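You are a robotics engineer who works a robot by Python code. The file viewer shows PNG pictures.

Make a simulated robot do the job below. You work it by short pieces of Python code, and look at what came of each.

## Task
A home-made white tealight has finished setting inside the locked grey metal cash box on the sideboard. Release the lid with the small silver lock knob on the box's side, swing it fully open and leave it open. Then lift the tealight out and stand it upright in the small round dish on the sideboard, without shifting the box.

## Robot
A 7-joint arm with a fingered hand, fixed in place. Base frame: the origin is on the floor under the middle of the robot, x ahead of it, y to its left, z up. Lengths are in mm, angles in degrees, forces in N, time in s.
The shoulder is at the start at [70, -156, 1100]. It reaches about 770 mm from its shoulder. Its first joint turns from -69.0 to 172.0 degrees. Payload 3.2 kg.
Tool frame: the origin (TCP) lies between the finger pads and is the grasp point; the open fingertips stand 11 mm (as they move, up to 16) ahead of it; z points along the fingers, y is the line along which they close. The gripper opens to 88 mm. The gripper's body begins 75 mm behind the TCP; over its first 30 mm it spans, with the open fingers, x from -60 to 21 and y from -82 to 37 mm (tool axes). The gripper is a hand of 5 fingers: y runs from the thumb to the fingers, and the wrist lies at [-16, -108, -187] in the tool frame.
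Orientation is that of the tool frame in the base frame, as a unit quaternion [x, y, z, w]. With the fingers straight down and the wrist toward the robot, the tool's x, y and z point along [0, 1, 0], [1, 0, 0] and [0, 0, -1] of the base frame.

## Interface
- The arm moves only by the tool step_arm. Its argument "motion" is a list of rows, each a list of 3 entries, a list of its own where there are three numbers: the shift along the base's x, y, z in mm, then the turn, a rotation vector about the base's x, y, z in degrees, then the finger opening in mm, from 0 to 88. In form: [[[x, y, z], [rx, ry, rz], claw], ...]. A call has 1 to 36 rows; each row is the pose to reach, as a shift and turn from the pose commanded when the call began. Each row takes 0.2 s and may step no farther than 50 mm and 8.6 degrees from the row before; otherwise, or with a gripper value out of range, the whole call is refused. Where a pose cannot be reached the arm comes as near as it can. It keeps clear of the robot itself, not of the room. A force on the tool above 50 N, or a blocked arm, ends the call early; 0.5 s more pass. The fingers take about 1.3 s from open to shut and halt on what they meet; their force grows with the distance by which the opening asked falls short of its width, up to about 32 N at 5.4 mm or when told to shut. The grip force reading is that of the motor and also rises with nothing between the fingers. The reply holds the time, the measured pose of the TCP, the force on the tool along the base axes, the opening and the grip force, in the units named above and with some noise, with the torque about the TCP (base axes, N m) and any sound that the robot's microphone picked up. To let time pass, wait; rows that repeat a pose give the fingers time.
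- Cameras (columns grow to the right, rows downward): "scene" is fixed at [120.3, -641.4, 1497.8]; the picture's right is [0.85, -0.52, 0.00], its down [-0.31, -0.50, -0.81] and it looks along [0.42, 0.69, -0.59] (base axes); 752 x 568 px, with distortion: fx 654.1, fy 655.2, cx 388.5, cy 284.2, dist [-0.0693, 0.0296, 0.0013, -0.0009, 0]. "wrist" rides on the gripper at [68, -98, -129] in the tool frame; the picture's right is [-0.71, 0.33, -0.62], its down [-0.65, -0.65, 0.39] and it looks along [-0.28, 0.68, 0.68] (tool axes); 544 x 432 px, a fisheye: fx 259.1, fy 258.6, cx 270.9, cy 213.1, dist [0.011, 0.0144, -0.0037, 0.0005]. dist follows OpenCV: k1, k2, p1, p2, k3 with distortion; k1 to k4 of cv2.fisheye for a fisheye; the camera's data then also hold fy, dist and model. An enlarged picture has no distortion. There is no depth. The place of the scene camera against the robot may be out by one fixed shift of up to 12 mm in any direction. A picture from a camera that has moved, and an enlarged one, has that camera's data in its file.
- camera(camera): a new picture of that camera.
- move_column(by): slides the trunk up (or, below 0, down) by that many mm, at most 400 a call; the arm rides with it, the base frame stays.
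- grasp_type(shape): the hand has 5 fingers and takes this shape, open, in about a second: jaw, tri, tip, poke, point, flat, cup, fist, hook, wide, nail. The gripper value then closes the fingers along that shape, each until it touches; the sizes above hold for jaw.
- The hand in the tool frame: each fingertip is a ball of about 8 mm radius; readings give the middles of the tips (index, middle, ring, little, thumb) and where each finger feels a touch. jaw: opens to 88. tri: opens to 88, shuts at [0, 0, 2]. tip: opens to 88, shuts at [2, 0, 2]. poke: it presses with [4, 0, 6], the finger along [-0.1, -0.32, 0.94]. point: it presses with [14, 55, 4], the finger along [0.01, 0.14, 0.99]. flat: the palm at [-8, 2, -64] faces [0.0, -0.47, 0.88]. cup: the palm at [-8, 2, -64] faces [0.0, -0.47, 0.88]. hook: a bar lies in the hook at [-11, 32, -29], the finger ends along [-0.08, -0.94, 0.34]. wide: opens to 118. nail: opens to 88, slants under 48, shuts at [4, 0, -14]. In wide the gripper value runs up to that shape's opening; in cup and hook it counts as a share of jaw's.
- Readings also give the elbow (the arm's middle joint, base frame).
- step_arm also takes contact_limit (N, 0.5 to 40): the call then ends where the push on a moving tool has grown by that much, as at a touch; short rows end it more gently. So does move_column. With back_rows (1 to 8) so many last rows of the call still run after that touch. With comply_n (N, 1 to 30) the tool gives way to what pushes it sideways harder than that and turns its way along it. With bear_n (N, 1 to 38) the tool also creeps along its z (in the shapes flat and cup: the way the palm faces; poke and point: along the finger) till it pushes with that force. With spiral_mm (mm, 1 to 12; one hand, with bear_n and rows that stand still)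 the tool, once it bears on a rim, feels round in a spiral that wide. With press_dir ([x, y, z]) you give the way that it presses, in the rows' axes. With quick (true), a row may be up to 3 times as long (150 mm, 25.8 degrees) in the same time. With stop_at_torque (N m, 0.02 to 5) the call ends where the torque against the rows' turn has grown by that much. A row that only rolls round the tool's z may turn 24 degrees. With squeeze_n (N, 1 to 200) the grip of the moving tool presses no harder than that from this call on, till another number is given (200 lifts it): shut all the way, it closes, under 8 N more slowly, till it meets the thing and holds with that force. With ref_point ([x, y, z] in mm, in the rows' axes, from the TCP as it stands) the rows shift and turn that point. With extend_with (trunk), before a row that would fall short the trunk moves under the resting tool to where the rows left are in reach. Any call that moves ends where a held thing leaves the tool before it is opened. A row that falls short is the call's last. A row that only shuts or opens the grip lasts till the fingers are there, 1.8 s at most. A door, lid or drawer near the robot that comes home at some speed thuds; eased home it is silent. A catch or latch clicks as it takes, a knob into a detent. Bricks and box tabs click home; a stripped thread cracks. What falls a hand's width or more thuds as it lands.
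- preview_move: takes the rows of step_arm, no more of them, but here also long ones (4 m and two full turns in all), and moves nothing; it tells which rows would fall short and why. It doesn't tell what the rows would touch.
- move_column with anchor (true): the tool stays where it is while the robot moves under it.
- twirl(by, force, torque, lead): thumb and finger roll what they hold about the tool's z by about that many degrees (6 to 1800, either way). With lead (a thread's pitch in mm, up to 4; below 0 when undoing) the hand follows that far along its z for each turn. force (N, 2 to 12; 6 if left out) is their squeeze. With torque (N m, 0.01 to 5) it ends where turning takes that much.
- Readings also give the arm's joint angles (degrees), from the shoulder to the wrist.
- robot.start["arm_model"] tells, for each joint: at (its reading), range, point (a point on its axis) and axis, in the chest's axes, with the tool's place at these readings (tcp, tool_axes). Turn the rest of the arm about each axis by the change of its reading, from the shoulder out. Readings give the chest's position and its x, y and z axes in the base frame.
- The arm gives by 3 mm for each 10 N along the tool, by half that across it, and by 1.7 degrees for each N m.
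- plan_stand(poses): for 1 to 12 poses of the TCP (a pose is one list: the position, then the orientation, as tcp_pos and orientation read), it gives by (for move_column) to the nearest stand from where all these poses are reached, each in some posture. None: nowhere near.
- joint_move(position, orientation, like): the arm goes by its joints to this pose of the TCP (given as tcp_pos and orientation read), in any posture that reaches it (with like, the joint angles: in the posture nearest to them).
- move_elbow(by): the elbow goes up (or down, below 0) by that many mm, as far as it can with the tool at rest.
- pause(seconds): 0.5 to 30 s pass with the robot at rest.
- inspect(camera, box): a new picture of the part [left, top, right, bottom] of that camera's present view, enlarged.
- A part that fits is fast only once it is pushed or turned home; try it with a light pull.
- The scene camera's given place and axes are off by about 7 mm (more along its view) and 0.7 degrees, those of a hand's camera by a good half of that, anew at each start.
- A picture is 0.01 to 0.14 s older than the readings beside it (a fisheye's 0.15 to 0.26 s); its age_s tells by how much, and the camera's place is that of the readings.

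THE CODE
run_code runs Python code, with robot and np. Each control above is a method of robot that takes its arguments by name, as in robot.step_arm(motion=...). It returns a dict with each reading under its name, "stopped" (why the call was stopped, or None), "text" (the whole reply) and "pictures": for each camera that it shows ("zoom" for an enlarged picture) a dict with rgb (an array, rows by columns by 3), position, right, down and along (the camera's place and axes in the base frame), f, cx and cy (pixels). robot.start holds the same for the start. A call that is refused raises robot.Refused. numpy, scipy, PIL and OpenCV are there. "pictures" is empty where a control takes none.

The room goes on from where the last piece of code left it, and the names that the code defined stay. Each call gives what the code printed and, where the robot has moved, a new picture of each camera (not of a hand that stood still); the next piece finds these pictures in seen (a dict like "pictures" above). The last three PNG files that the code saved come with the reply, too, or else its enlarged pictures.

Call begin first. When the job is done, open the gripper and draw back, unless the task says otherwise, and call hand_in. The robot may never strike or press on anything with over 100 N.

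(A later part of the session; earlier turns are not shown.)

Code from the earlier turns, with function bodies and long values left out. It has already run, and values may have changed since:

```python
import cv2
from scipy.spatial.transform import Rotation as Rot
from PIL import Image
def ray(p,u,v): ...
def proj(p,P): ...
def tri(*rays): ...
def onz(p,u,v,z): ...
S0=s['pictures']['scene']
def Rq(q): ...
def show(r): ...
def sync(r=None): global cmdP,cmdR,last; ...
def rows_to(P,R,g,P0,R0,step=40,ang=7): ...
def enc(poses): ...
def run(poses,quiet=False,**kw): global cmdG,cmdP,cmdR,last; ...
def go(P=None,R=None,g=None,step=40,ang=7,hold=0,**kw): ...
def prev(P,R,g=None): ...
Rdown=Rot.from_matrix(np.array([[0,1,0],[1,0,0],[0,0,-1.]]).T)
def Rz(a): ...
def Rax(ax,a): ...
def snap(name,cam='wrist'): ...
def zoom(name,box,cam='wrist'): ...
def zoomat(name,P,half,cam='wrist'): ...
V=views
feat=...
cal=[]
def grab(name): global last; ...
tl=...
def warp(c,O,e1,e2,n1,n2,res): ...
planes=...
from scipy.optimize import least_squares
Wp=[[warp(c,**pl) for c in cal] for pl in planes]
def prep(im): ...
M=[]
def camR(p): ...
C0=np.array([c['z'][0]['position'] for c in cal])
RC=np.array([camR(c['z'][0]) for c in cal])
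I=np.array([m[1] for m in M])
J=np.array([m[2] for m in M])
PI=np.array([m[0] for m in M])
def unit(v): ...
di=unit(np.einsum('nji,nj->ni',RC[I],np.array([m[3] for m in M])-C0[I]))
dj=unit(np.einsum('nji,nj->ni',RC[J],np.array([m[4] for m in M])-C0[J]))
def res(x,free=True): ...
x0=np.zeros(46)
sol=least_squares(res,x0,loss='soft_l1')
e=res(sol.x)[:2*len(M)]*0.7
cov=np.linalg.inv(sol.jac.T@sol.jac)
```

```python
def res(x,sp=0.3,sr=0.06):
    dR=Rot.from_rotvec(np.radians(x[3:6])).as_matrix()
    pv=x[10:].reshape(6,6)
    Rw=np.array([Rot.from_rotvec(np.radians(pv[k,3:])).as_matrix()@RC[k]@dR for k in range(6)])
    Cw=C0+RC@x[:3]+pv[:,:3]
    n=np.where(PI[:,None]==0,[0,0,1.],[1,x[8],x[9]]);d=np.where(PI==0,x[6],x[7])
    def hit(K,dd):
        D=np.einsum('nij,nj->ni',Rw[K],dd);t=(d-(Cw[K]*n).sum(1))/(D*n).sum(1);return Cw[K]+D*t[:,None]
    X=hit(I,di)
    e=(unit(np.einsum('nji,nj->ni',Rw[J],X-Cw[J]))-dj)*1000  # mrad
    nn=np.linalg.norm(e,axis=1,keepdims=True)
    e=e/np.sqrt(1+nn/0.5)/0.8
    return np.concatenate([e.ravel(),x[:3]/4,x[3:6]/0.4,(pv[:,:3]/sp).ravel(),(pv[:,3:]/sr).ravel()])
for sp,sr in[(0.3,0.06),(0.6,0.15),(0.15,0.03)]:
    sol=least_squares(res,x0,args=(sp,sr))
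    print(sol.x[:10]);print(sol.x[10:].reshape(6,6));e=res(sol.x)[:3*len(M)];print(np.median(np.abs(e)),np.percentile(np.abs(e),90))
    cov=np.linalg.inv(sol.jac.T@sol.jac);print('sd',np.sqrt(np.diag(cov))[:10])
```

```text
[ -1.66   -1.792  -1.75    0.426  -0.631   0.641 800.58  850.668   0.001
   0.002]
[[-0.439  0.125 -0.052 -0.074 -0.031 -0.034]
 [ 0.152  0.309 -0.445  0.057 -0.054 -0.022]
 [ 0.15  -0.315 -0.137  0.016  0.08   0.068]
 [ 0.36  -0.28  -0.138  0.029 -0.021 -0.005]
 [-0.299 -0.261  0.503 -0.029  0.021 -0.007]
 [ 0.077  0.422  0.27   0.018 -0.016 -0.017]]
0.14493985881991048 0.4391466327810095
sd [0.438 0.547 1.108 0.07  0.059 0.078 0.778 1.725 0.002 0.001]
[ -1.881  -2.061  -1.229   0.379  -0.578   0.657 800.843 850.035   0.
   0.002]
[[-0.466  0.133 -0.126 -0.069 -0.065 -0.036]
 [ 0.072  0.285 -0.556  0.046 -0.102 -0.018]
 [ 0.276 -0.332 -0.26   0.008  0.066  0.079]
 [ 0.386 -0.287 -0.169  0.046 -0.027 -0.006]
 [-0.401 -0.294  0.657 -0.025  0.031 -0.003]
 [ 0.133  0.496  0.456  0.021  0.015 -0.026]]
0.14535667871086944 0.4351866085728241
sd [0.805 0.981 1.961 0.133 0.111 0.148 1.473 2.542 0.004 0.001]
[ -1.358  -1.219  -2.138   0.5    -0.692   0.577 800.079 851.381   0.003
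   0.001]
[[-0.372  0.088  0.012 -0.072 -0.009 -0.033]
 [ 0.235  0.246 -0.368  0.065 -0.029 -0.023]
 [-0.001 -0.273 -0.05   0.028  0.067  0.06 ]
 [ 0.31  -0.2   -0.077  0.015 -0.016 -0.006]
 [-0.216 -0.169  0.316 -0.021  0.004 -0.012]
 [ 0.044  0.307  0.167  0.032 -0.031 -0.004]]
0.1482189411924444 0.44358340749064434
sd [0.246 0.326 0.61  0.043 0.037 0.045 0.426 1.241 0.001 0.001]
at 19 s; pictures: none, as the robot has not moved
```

```python
sol=least_squares(res,x0,args=(0.3,0.06));HE=sol.x[:6].copy();ZT=800.5
def fix(p):
    if p.get('fixed'): return p
    q=dict(p);R=camR(p);R2=R@Rot.from_rotvec(np.radians(HE[3:])).as_matrix()
    q['position']=np.array(p['position'])+R@HE[:3];q['right'],q['down'],q['along']=R2.T;q['fixed']=True
    return q
for n,f in feat.items(): print(n,tri(*[ray(fix(V[k]),*uv) for k,uv in f.items()]))
calf=[dict(z=[fix(z) for z in c['z']],full=fix(c['full'])) for c in cal]
# box frame guess
a=unit(np.array([0.70,-0.715,0]));t=np.array([-a[1],a[0],0])
def ortho(c,O,e1,e2,n1,n2,res_,grid=10):
    im,_=warp(c,O,e1,e2,n1,n2,res_);im=im.copy()
    return im
ims=[ortho(calf[k],[370,130,879],[1,0,0],[0,-1,0],660,700,0.5) for k in(0,1,3,5)]
Image.fromarray(np.vstack([np.hstack(ims[:2]),np.hstack(ims[2:])])).save('o.png')
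```

```text
tiptop (array([459.075,  23.922, 843.497]), [0.5, 0.9, 0.6])
tiptop_hl (array([457.431,  22.691, 843.855]), [0.6, 0.7, 0.4])
tipbot (array([458.038,  22.923, 818.039]), [0.1, 0.3, 0.2])
roottop (array([468.485,  12.391, 844.752]), [1.1, 0.6, 1.1])
lipfar (array([494.577,  35.163, 862.288]), [0.4, 0.4, 0.2])
lipnear (array([445.714, -13.46 , 860.561]), [0.7, 0.5, 0.6])
T (array([465.813, 194.879, 817.511]), [1.2, 0.4, 0.8])
at 19 s; pictures: o.png
```

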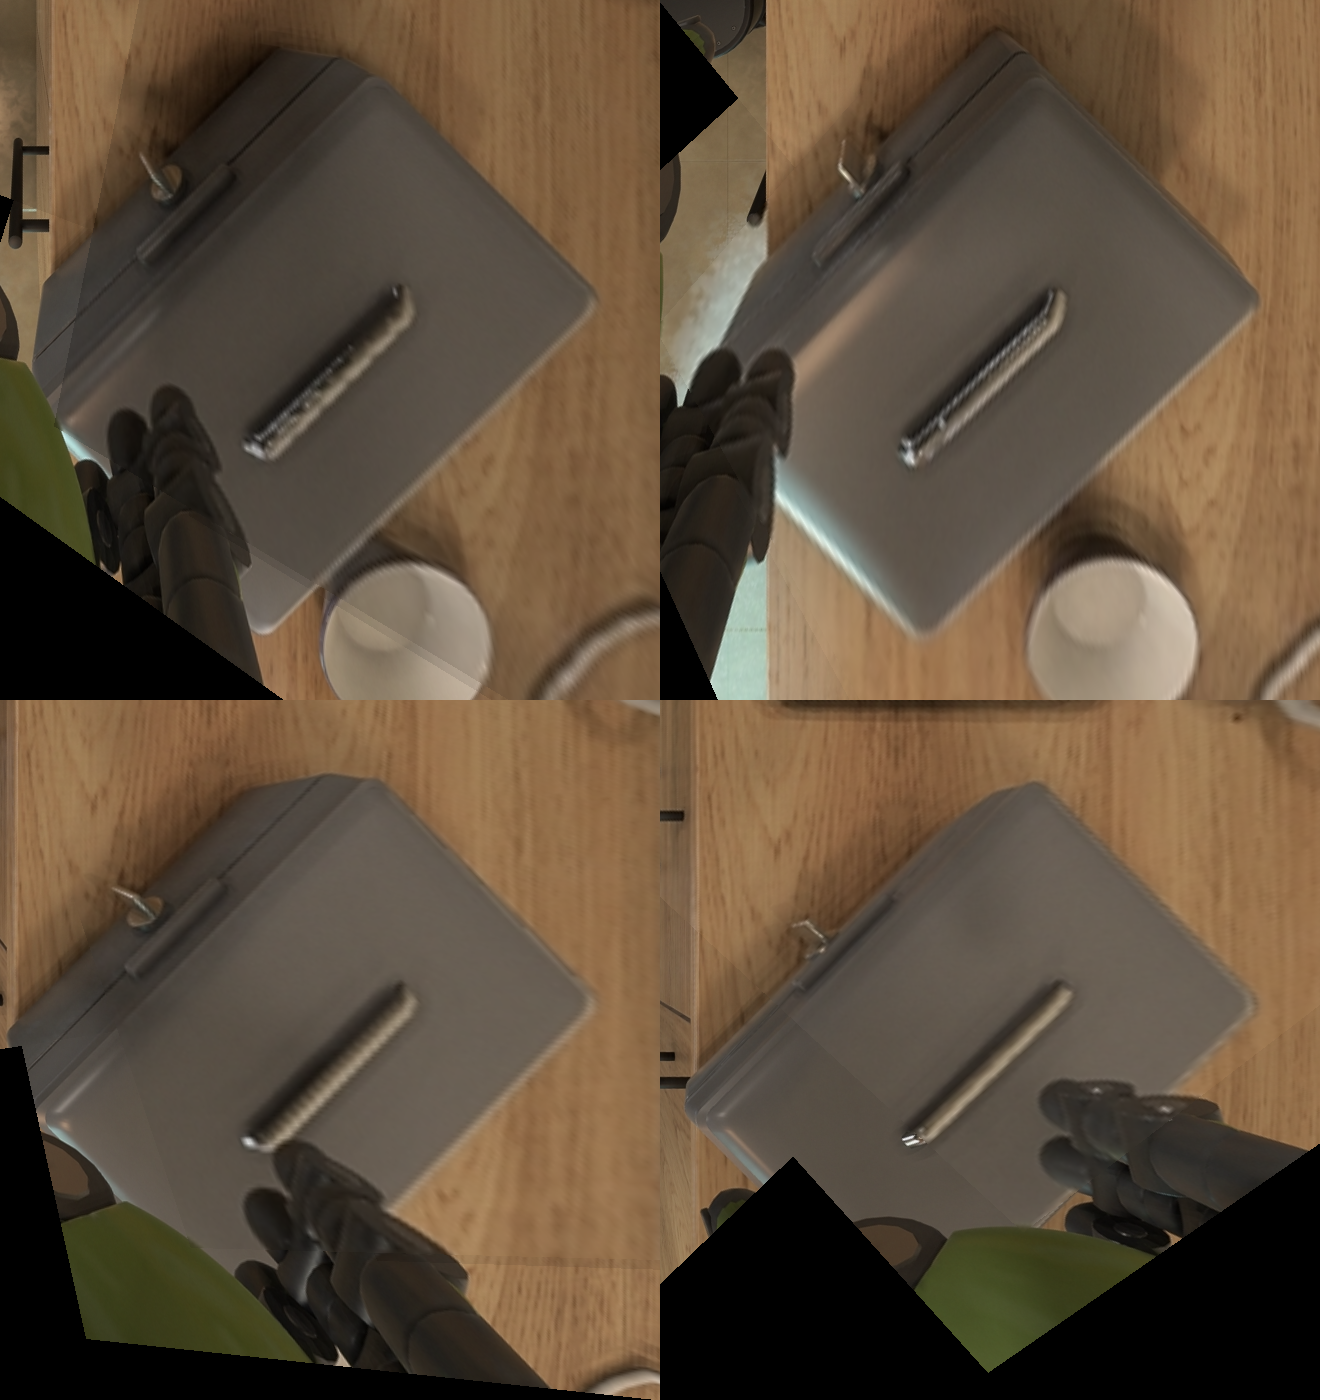

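```python
from PIL import ImageDraw
ang=45.0
t=np.array([np.cos(np.radians(ang)),np.sin(np.radians(ang)),0]);a=np.array([t[1],-t[0],0]);up=np.array([0,0,1.])
K0=np.array([458.5,23.4,0])  # knob tip in plan
def B(u,d,z): return K0+u*t+d*a+z*up
def toB(P): P=np.array(P)-K0;return np.array([P@t,P@a,P[2]])
def gridimg(c,org,ax1,ax2,r1,r2,res_,step=10):
    # org(point at coords 0,0); ranges r1 (left->right), r2 (top->bottom)
    s1=np.sign(r1[1]-r1[0]);s2=np.sign(r2[1]-r2[0])
    n1=int(abs(r1[1]-r1[0])/res_);n2=int(abs(r2[1]-r2[0])/res_)
    im,_=warp(c,org+r1[0]*ax1+r2[0]*ax2,s1*ax1,s2*ax2,n1,n2,res_)
    im=Image.fromarray(np.clip(im*1.35,0,255).astype(np.uint8));d=ImageDraw.Draw(im,'RGBA')
    for v in range(int(np.ceil(min(r1)/step)*step),int(max(r1)),step):
        x=(v-r1[0])*s1/res_;d.line([x,0,x,n2],fill=(0,255,255,60));d.text((x+1,0),str(v),fill=(255,255,0,255))
    for v in range(int(np.ceil(min(r2)/step)*step),int(max(r2)),step):
        y=(v-r2[0])*s2/res_;d.line([0,y,n1,y],fill=(0,255,255,60));d.text((0,y+1),str(v),fill=(255,255,0,255))
    return np.array(im)
for n,f in feat.items(): print(n,toB(tri(*[ray(fix(V[k]),*uv) for k,uv in f.items()])[0]))
ims=[gridimg(calf[k],B(0,20,0),t,up,(135,-135),(900,790),0.22) for k in(0,2,3)]
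Image.fromarray(np.vstack(ims)).save('front.png')
ims=[gridimg(calf[k],B(0,0,880.5),t,a,(140,-140),(200,-10),0.4,20) for k in(0,1,3,5)]
Image.fromarray(np.vstack([np.hstack(ims[:2]),np.hstack(ims[2:])])).save('top.png')
```

```text
tiptop [  0.775   0.037 843.497]
tiptop_hl [ -1.257  -0.254 843.855]
tipbot [ -0.664   0.01  818.039]
roottop [ -0.724  14.845 844.752]
lipfar [ 33.828  17.192 862.288]
lipnear [-35.105  17.023 860.561]
T [ 126.425 -116.083  817.511]
at 19 s; pictures: front.png, top.png
```

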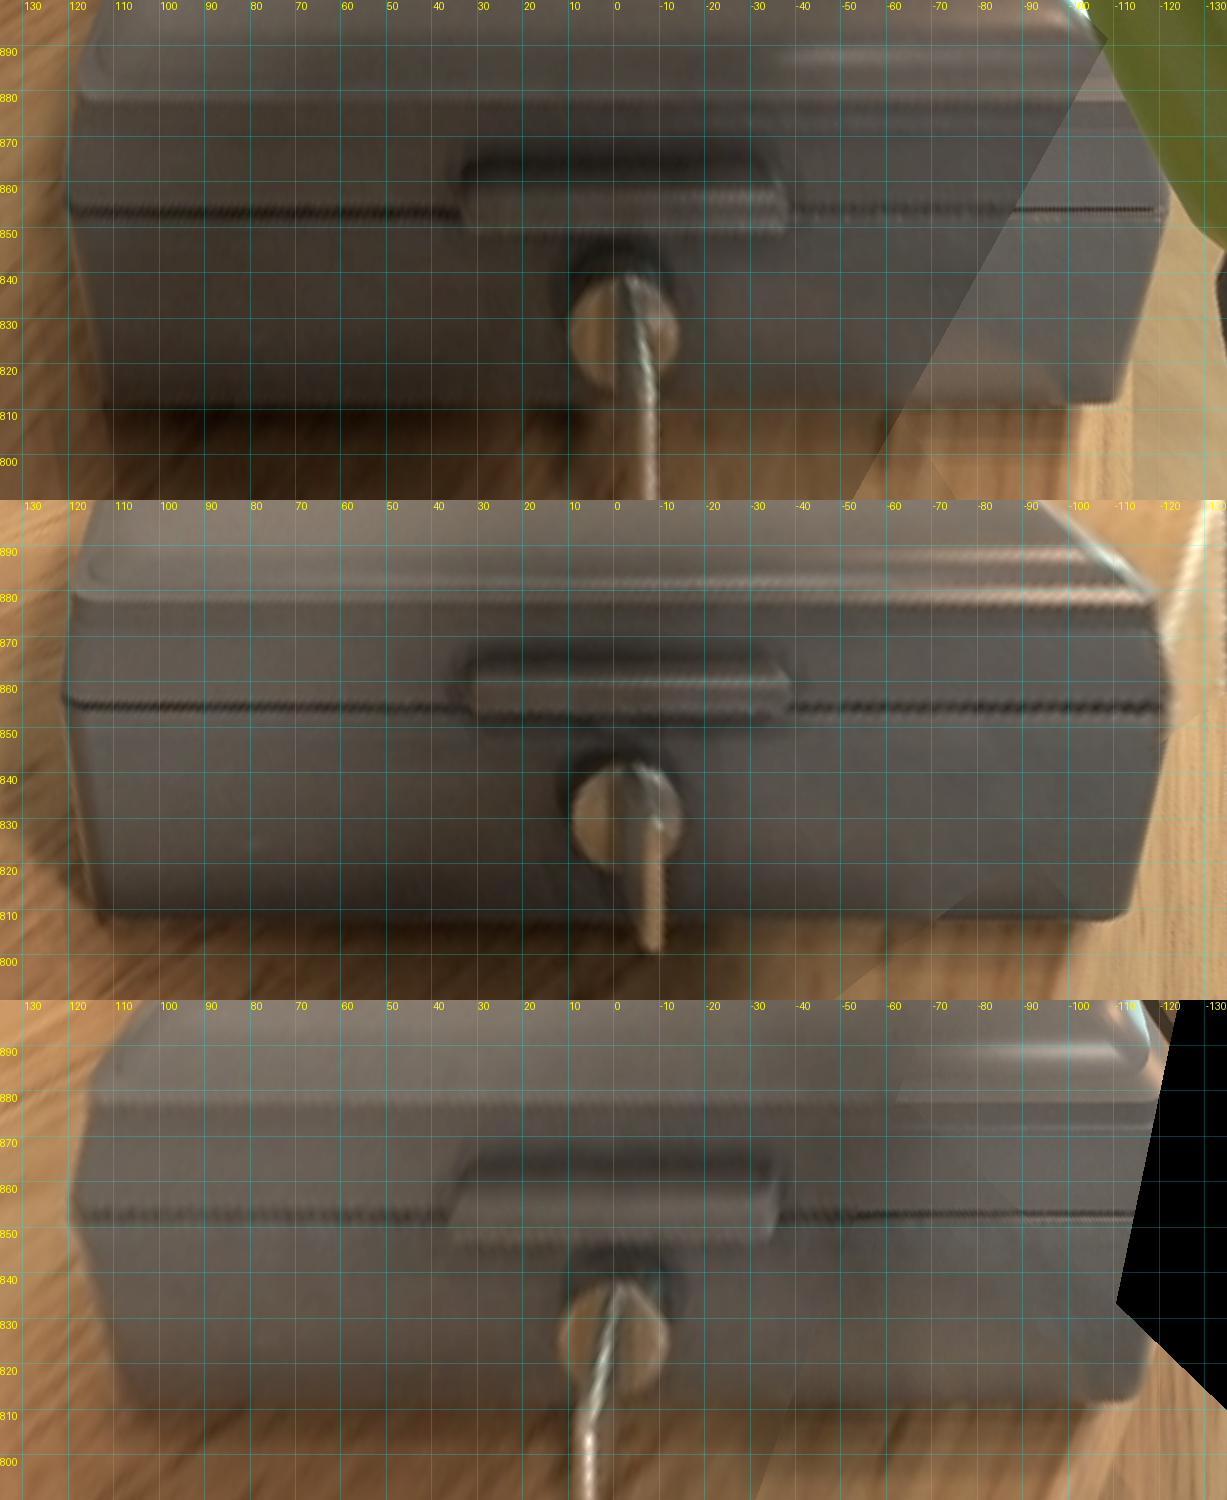

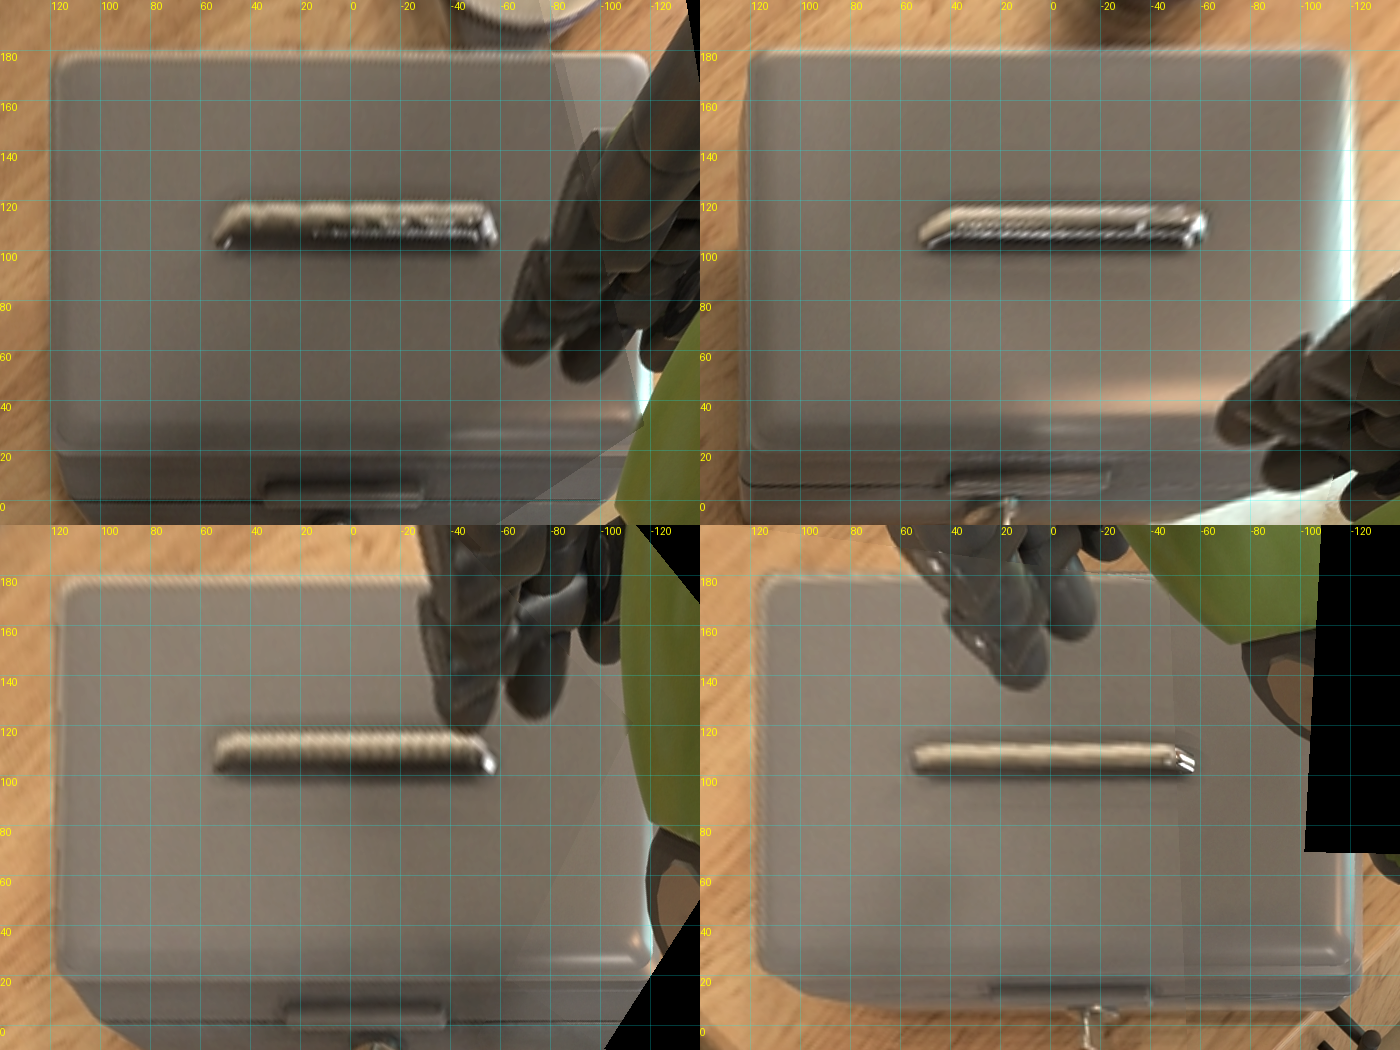

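```python
def Rcols(x=None,y=None,z=None):
    if x is None: y=unit(np.array(y,float));z=unit(np.array(z,float));x=np.cross(y,z)
    return Rot.from_matrix(np.stack([x,y,z],1))
Rk=Rcols(y=t,z=a)
for tilt in(0,20,35,50):
    R=Rax(t,tilt)*Rk
    print(tilt,R.as_matrix()[:,2]);prev(B(0,7,831),R)
for sh in('tri','tip'):
    r=robot.grasp_type(shape=sh);print(sh,r['fingertips']);last=r;cmdG=88
    for g in (30,4):
        r=go(g=g,hold=1,quiet=True);print(g,r['opening'],r['fingertips'])
zoom('h',[280,180,460,330],'scene')
```

```text
0 [ 0.707 -0.707 -0.   ]
every row is in reach
fingertips at the last pose, as now bent (base frame): [[498.0, 54.0, 822.0], [502.0, 53.0, 841.0], [499.0, 55.0, 859.0], [482.0, 66.0, 877.0], [428.0, -20.0, 831.0]]
20 [ 0.664 -0.664 -0.342]
every row is in reach
fingertips at the last pose, as now bent (base frame): [[496.0, 57.0, 823.0], [504.0, 51.0, 839.0], [505.0, 48.0, 858.0], [494.0, 54.0, 881.0], [428.0, -20.0, 830.0]]
35 [ 0.579 -0.579 -0.574]
every row is in reach
fingertips at the last pose, as now bent (base frame): [[494.0, 58.0, 824.0], [506.0, 49.0, 837.0], [510.0, 44.0, 854.0], [503.0, 44.0, 880.0], [428.0, -20.0, 830.0]]
50 [ 0.455 -0.455 -0.766]
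every row is in reach
fingertips at the last pose, as now bent (base frame): [[493.0, 59.0, 826.0], [507.0, 48.0, 835.0], [514.0, 40.0, 850.0], [512.0, 36.0, 876.0], [427.0, -19.0, 829.0]]
tri [[9.8, 49.9, -1.3], [-9.7, 51.8, 2.7], [-29.6, -3.8, -41.3], [-42.6, -7.6, -47.0], [0.0, -52.9, 1.7]]
30 28.9 [[10.0, 22.1, 2.7], [-9.4, 21.3, 3.4], [-28.1, -4.0, -47.6], [-41.3, -7.2, -52.6], [0.2, -22.7, 3.4]]
4 4.5 [[9.3, 8.4, 1.5], [-10.7, 8.4, 3.4], [-28.2, -4.5, -47.3], [-41.3, -7.2, -52.6], [1.1, -7.0, 1.1]]
tip [[2.3, 48.2, -1.8], [-10.3, -1.0, -39.0], [-27.7, -4.5, -47.1], [-41.3, -7.2, -52.6], [0.5, -51.2, 2.9]]
30 31.5 [[1.1, 23.4, 2.2], [-10.4, 0.0, -39.6], [-27.7, -4.1, -46.8], [-41.3, -7.2, -52.6], [0.4, -24.1, 2.7]]
4 2.4 [[4.0, 9.9, 1.2], [-10.4, 0.0, -39.6], [-27.7, -4.1, -46.8], [-41.3, -7.2, -52.6], [-0.2, -10.1, 1.8]]
at 28 s; pictures: scene, wrist, 082_zoom.png
```

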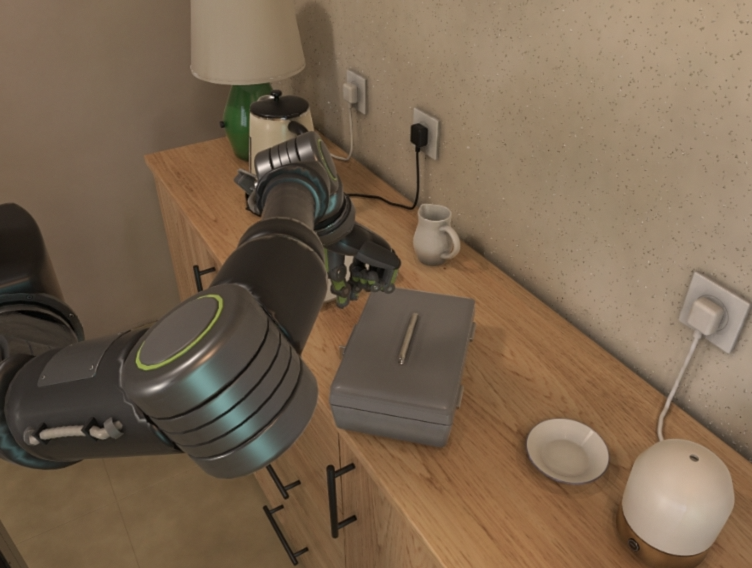

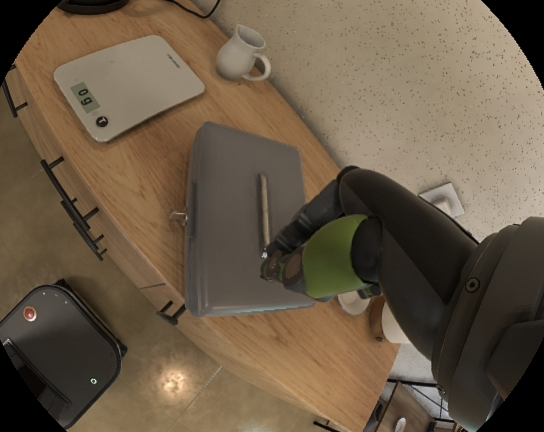

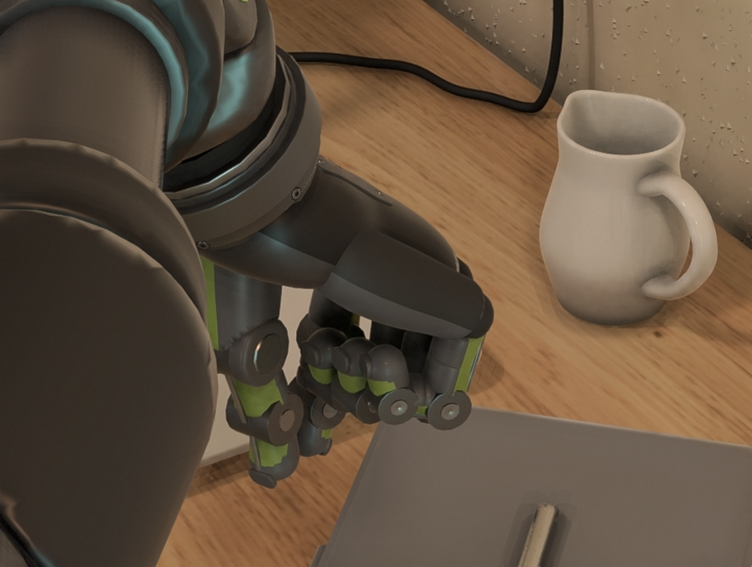

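```python
KC=B(-0.7,4,831)
Rg=Rax(t,22)*Rk
def prevs(poses):
    r=robot.preview_move(motion=enc(poses));print(r['text']);return r
pre=[(np.array([380,20,980.]),Rz(-10)*Rdown,30),(B(-0.7,-70,900),Rg,30),(B(-0.7,-40,840),Rg,30),(KC,Rg,30)]
prevs(pre+[(KC,Rax(a,k)*Rg,30) for k in(15,30,45,60,75,90)])
prevs(pre+[(KC,Rax(a,-k)*Rg,30) for k in(15,30,45,60,75,90)])
print(robot.plan_stand(poses=[list(KC)+list((Rax(a,k)*Rg).as_quat()) for k in(-60,0,60)])['text'])
```

```text
every row is in reach
fingertips at the last pose, as now bent (base frame): [[463.0, 23.0, 841.0], [420.0, 26.0, 831.0], [406.0, 12.0, 827.0], [395.0, 2.0, 824.0], [462.0, 19.0, 821.0]]
would fall short: row 8, 9, 10 (row 8: the arm would meet the robot's body; short by 0.0 mm and 5.0 degrees; another posture of the arm reaches the last pose; with extend_with the robot looks for a place from which the rows are in reach)
fingertips at the last pose, as now bent (base frame): [[457.0, 17.0, 821.0], [454.0, 61.0, 831.0], [468.0, 74.0, 835.0], [479.0, 85.0, 838.0], [461.0, 18.0, 841.0]]
by: 0.0
at 28 s; pictures: scene, wrist
```

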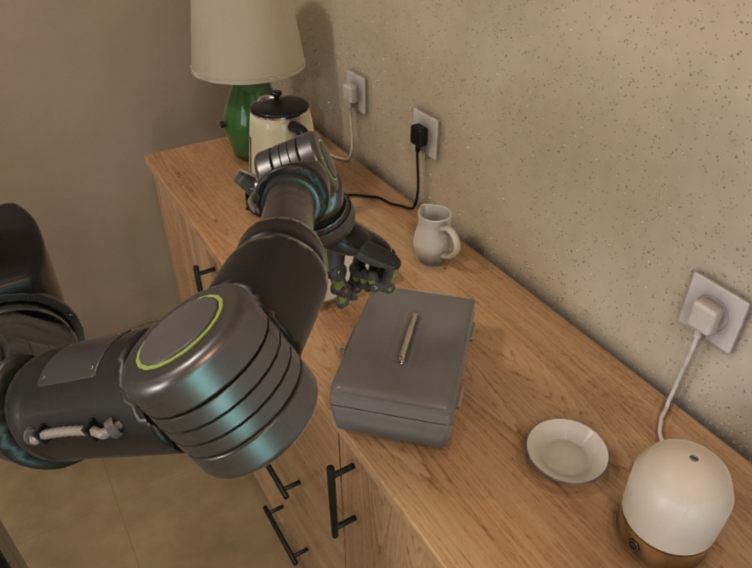

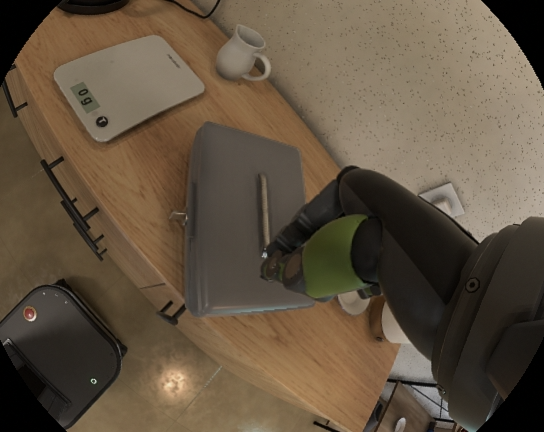

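```python
go([385,30,985],Rz(-10)*Rdown,g=30)
r=go(B(-0.7,-70,970),Rg)
if not r['stopped']: r=go(B(-0.7,-45,870),Rg,hold=2,step=25)
print(r['fingertips'])
zoomat('D',KC,50)
zoom('h',[200,230,420,420],'scene')
```

```text
t 29.2 stop None pos [384.0, 28.6, 985.8] q [0.767, 0.642, -0.001, 0.001] F [-0.6, 0.2, -0.4] T [-0.01, 0.01, 0.0] open 24.5 gf 0.0
  J [142.0, 27.3, 65.2, 129.9, 90.7, 74.0, -72.6] elbow [222.3, -248.1, 1270.4]
   {"joints allow a turn about the tool's z of": [290.0, -70.0]}
t 32.9 stop None pos [407.4, 72.6, 968.7] q [0.316, 0.766, -0.213, 0.517] F [-0.1, -0.3, -0.7] T [-0.01, -0.01, -0.02] open 24.5 gf 0.1
  J [146.3, -12.4, 60.4, 124.9, 66.2, 82.3, -111.1] elbow [210.0, -78.2, 1288.5]
   {"joints allow a turn about the tool's z of": [0.0, -40.0]}
t 34.6 stop None pos [426.5, 55.2, 869.0] q [0.316, 0.766, -0.213, 0.518] F [0.2, -0.1, -0.3] T [-0.03, 0.0, 0.03] open 24.5 gf 0.0
  J [119.1, -13.8, 47.9, 118.7, 45.1, 93.0, -105.6] elbow [286.2, -74.2, 1198.9]
   {'mean force': [0.31, -0.02, -0.41], "joints allow a turn about the tool's z of": [30.0, -50.0]}
[[2.1, 18.5, 1.6], [-10.4, 0.0, -39.6], [-27.7, -4.1, -46.8], [-41.3, -7.2, -52.6], [-0.3, -24.3, 1.8]]
at 35 s; pictures: scene, wrist, 092_zoom.png, 093_zoom.png
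```

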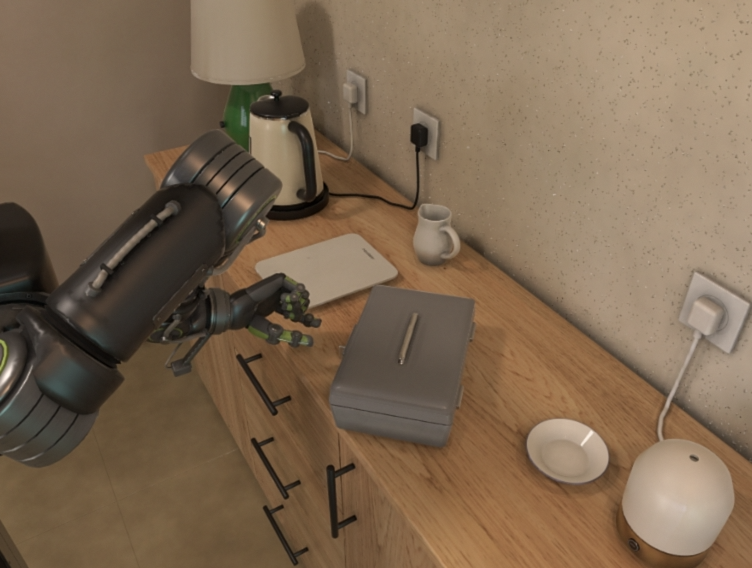

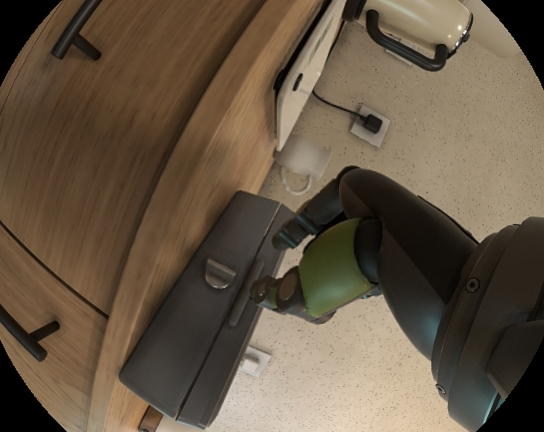

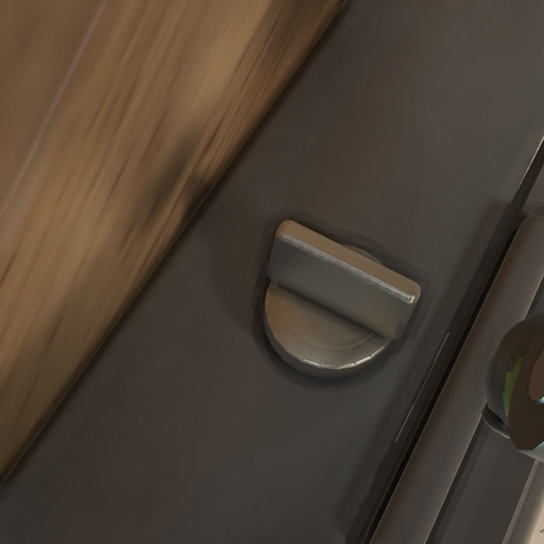

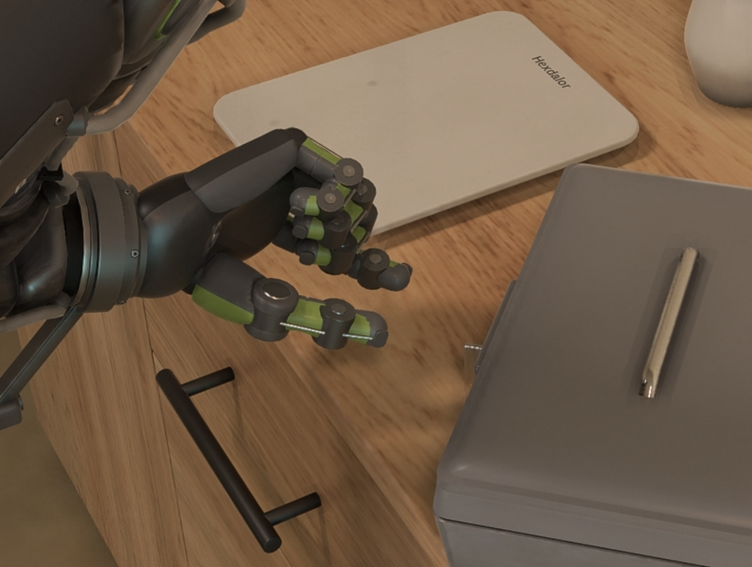

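```python
def overlay(p,segs,pts=(),name='ov.png',gain=1.4):
    p=fix(p) if np.linalg.norm(np.array(p['position'])-S0['position'])>30 else fixS(p)
    im=Image.fromarray(np.clip(p['rgb']*gain,0,255).astype(np.uint8));d=ImageDraw.Draw(im)
    for sg in segs:
        sg=np.array(sg,float)
        for A_,B_ in zip(sg[:-1],sg[1:]):
            uv=proj(p,A_+np.linspace(0,1,8)[:,None]*(B_-A_));d.line([tuple(q) for q in uv],fill=(0,255,255))
    for P in pts:
        u,v=proj(p,P)[0];d.ellipse([u-2,v-2,u+2,v+2],fill=(255,0,0))
    if name: im.save(name)
    return np.array(im)
def paddle(phi=0,u0=-0.7,z0=831):
    R=Rax(a,phi);c=B(u0,0,z0)
    f=lambda u,d,z:c+R.apply(u*t+d*a+z*up)
    return [[f(u,d,z) for u,z in[(-2.5,-13),(2.5,-13),(2.5,13),(-2.5,13),(-2.5,-13)]] for d in(0,15.5)]
def tipsW(r=None):
    r=r or last
    return np.array(r['tcp_pos'])+Rq(r['orientation']).apply(np.array(r['fingertips']))
for n,f in dict(tiptop={'Azz':(320,246),'Bz':(280,250),'Cz':(247,269),'D':(417,289)},tipbot={'Azz':(294,298),'Bz':(228,308),'Cz':(201,318),'D':(283,226)}).items():
    X,e=tri(*[ray(fix(V[k]),*uv) for k,uv in f.items()]);print(n,toB(X),e)
# scene calibration from wood/wall texture
sz=[robot.inspect(camera='scene',box=b)['pictures']['zoom'] for b in([300,200,560,396],[440,260,700,456],[400,380,650,568],[440,60,700,256],[540,150,752,310])]
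planes[0]['O'][2]=ZT;planes[1]['O'][0]=850.7
X3=[];D3=[]
for pi,pl in enumerate(planes):
    ws,msn=warp(dict(z=sz),**pl);Gs=prep(ws)
    for k in range(6):
        w,m=warp(calf[k],**pl);Gk=prep(w)
        if pi==0:
            im=w.astype(float); m=m&(im[...,0]>1.45*im[...,2])&(im[...,0]>1.15*im[...,1])
        m=cv2.erode(m.astype(np.uint8),np.ones((53,53)))>0
        h=20;S=45
        for y in range(h+S,pl['n2']-h-S,30):
            for x in range(h+S,pl['n1']-h-S,30):
                if not(m[y,x] and msn[y,x]): continue
                cc=cv2.matchTemplate(Gs[y-h-S:y+h+S+1,x-h-S:x+h+S+1],Gk[y-h:y+h+1,x-h:x+h+1],cv2.TM_CCOEFF_NORMED)
                _,mx,_,(bx,by)=cv2.minMaxLoc(cc)
                c2=cc.copy();c2[max(0,by-5):by+6,max(0,bx-5):bx+6]=0
                if mx<0.6 or c2.max()>mx-0.12: continue
                f=lambda x,y:np.array(pl['O'],float)+pl['res']*(x*np.array(pl['e1'])+y*np.array(pl['e2']))
                X3.append(f(x,y));D3.append(unit(f(x+bx-S,y+by-S)-S0['position']))
X3=np.array(X3);D3=np.array(D3);print(len(X3),(X3[:,0]>850).sum())
def rs(x): return ((unit(X3-S0['position']-x[:3])-Rot.from_rotvec(np.radians(x[3:])).apply(D3))*1000).ravel()
ss=least_squares(rs,np.zeros(6),loss='soft_l1',f_scale=0.5);SE=ss.x;print(SE,np.median(np.abs(rs(SE))))
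def fixS(p):
    if p.get('fixed'): return p
    q=dict(p);R=Rot.from_rotvec(np.radians(SE[3:]));q['position']=np.array(p['position'])+SE[:3]
    for k in('right','down','along'): q[k]=R.apply(p[k])
    q['fixed']=True;return q
def boxlines():
    return [[B(u,d,z) for u,d in[(-122,18.5),(120,18.5),(120,181),(-122,181),(-122,18.5)]] for z in(856,)]
overlay(V['D'],paddle()+boxlines(),tipsW(),'ov1.png')
overlay(V['h'],paddle()+boxlines(),tipsW(),'ov2.png')
overlay(V['D_full'],paddle()+boxlines(),tipsW(),'ov3.png');
```

```text
tiptop [  0.62   -0.973 845.621] [0.5, 1.0, 1.1, 0.7]
tipbot [ -0.742  -1.316 820.982] [1.0, 0.7, 0.8, 1.1]
943 572
[ 7.623  3.881  1.188 -0.39  -0.268 -0.131] 0.2930291166411414
at 35 s; pictures: ov1.png, ov2.png, ov3.png
```

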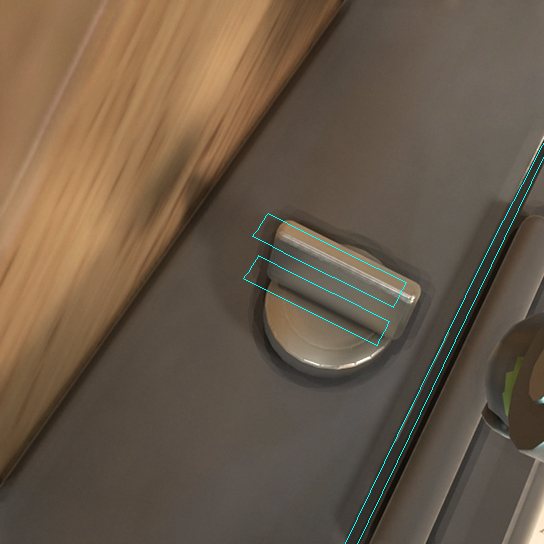

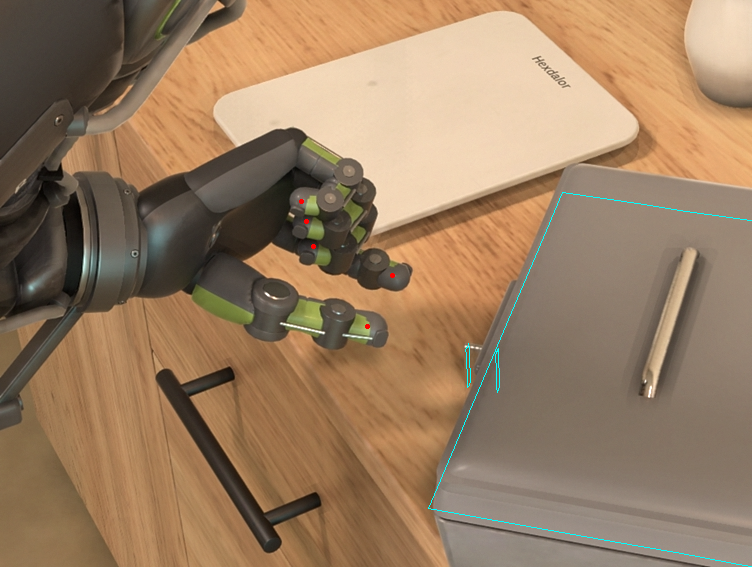

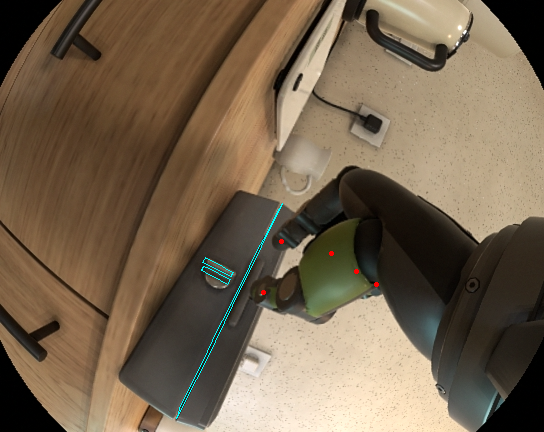

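```python
ref_box=zoom('ref',[310,270,500,460],'scene')
KZ=833.2;KU=-0.3
r=go(B(KU,-25,838),Rg,g=34,step=15,contact_limit=4)
if not r['stopped']: r=go(B(KU,4,835.5),Rg,step=6,hold=2,contact_limit=3)
print(toB(r['tcp_pos']),[toB(p) for p in tipsW()[[0,4]]]);print(r['text'])
zoomat('E',KC,55)
zoom('h',[270,290,390,400],'scene')
```

```text
t 36.4 stop None pos [441.5, 40.1, 837.8] q [0.317, 0.765, -0.214, 0.518] F [0.2, -0.3, 0.0] T [-0.01, -0.01, 0.04] open 29.8 gf 0.0
  J [112.2, -12.2, 42.7, 115.2, 38.2, 92.7, -105.1] elbow [298.6, -82.9, 1168.9]
   {"joints allow a turn about the tool's z of": [30.0, -50.0]}
t 38.1 stop None pos [461.9, 20.8, 836.1] q [0.317, 0.766, -0.213, 0.517] F [-1.0, -0.4, -0.8] T [-0.03, 0.01, 0.02] open 29.8 gf 0.1
  J [113.6, -9.4, 39.0, 115.8, 35.4, 89.0, -104.0] elbow [297.6, -99.5, 1178.4]
   {'mean force': [0.32, -0.1, 0.4], "joints allow a turn about the tool's z of": [40.0, -50.0]}
[  0.566   4.243 836.1  ] [array([ 22.87 ,   4.735, 833.438]), array([-24.03 ,   6.267, 835.37 ])]
time_s: 38.1
tcp_pos: [461.9, 20.8, 836.1]
orientation: [0.317, 0.766, -0.213, 0.517]
force: [-1.0, -0.4, -0.8]
mean force: [0.32, -0.1, 0.4]
torque: [-0.03, 0.01, 0.02]
opening: 29.8
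grasp_force: 0.1
shape: tip
fingertips: [[2.3, 22.3, 1.5], [-10.4, 0.0, -39.6], [-27.7, -4.1, -46.8], [-41.3, -7.2, -52.6], [-0.1, -24.6, 2.1]]
joint angles: [113.6, -9.4, 39.0, 115.8, 35.4, 89.0, -104.0]
elbow: [297.6, -99.5, 1178.4]
joints allow a turn about the tool's z of: [40.0, -50.0]
trunk travel left (down, up): [-725.0, 115.0]
chest position: [0.3, 0.5, 1099.2]
chest axes: [[1.0, 0.0, -0.0006], [0.0, 1.0, 0.0003], [0.0006, -0.0003, 1.0]]
at 38 s; pictures: scene, wrist, 100_zoom.png, 104_zoom.png, 105_zoom.png
```

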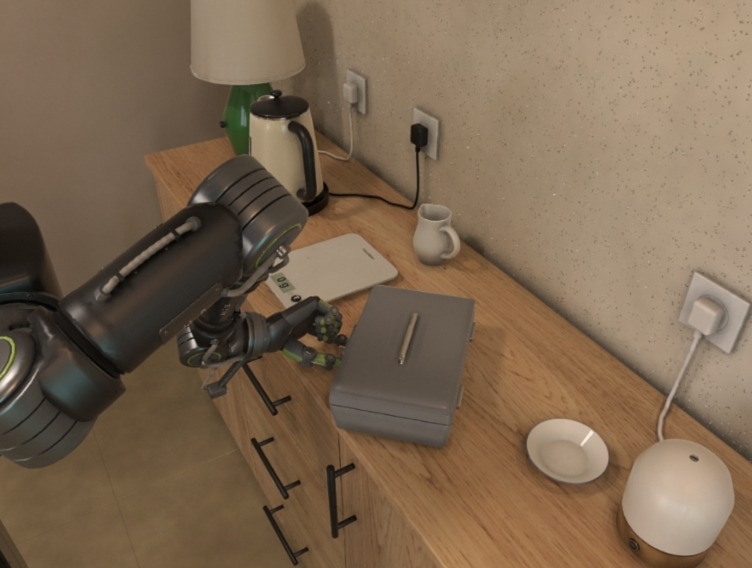

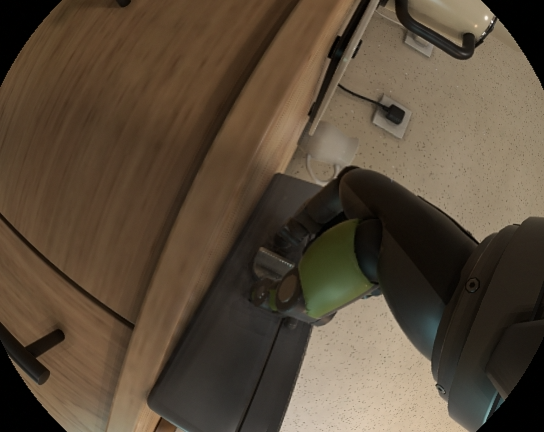

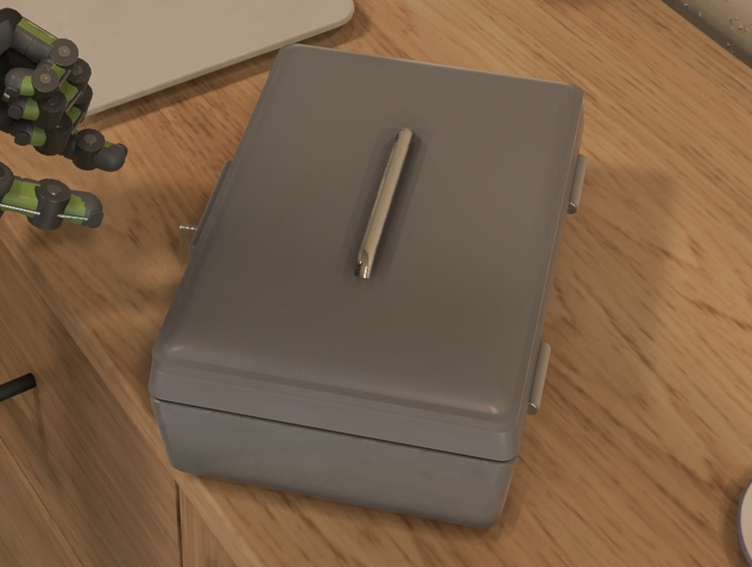

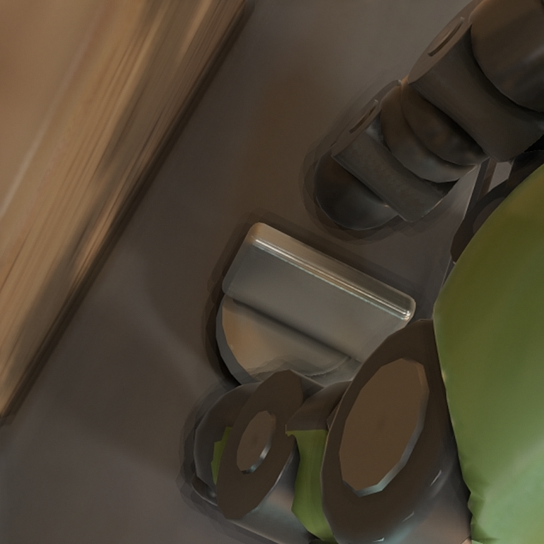

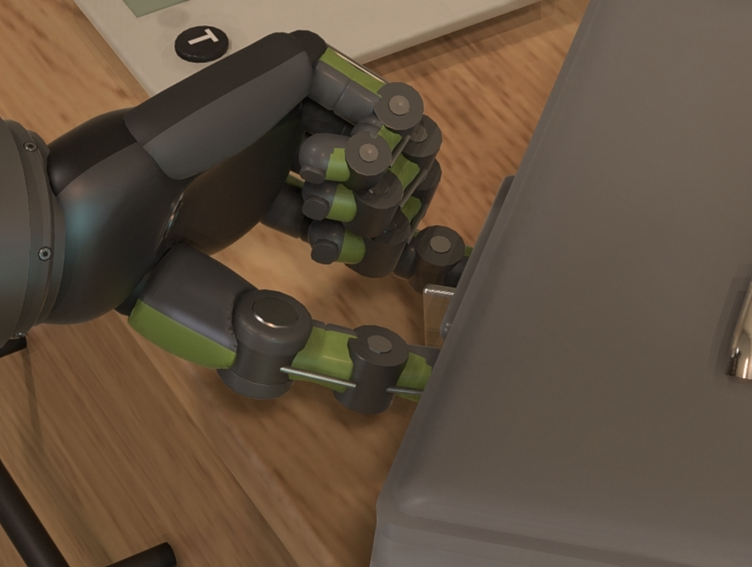

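```python
def st(r=None):
    r=r or last
    F=np.array(r.get('mean force',r['force']));T=np.array(r['torque'])
    print('B',toB(r['tcp_pos']),'F(u,d,z)',np.array([F@t,F@a,F[2]]),'T',np.array([T@t,T@a,T[2]]),'open',r['opening'],'gf',r['grasp_force'],'tips',[toB(p).round(1) for p in tipsW(r)[[0,4]]],'stop',r['stopped'],{k:v for k,v in r.items() if 'touch' in k or 'sound' in k or 'feel' in k or 'hear' in k})
r=go(g=12,hold=2,quiet=True);st()
zoomat('E',KC,45)
r=go(g=0,hold=4,quiet=True,squeeze_n=10);st();print(r['text'])
zoomat('E2',KC,45)
```

```text
B [  0.566   3.96  836.   ] F(u,d,z) [ 0.014 -0.156 -0.06 ] T [-0.021 -0.021 -0.02 ] open 18.2 gf 0.0 tips [array([ 15.3,   4.9, 832.6]), array([-15.3,   5.9, 835.1])] stop None {}
B [ -1.202   3.041 834.7  ] F(u,d,z) [-2.355 -0.955  0.04 ] T [ 0.028  0.042 -0.05 ] open 0.0 gf 9.7 tips [array([  6.4,   2. , 831.3]), array([ -7.3,   5.3, 833.7])] stop None {'touch': [[3.4, 3.3, 0.3], None, None, None, [-0.3, -0.6, 2.6]]}
time_s: 41.6
tcp_pos: [459.8, 20.4, 834.7]
orientation: [0.317, 0.766, -0.214, 0.517]
force: [-2.7, -1.6, -0.4]
mean force: [-2.34, -0.99, 0.04]
torque: [0.05, -0.01, -0.05]
opening: 0.0
grasp_force: 9.7
shape: tip
fingertips: [[3.5, 7.6, 0.3], [-10.3, -0.3, -49.0], [-28.6, -5.3, -55.2], [-42.1, -7.2, -59.7], [0.1, -6.1, 2.5]]
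touch: [[3.4, 3.3, 0.3], -, -, -, [-0.3, -0.6, 2.6]]
joint angles: [113.5, -9.4, 39.0, 115.9, 35.5, 89.2, -104.0]
elbow: [303.8, -97.3, 1176.8]
joints allow a turn about the tool's z of: [40.0, -50.0]
trunk travel left (down, up): [-725.0, 115.0]
chest position: [-0.4, 0.1, 1099.2]
chest axes: [[1.0, 0.0, 0.0], [0.0, 1.0, 0.0006], [0.0, -0.0006, 1.0]]
at 42 s; pictures: scene, wrist, 109_zoom.png, 112_zoom.png
```

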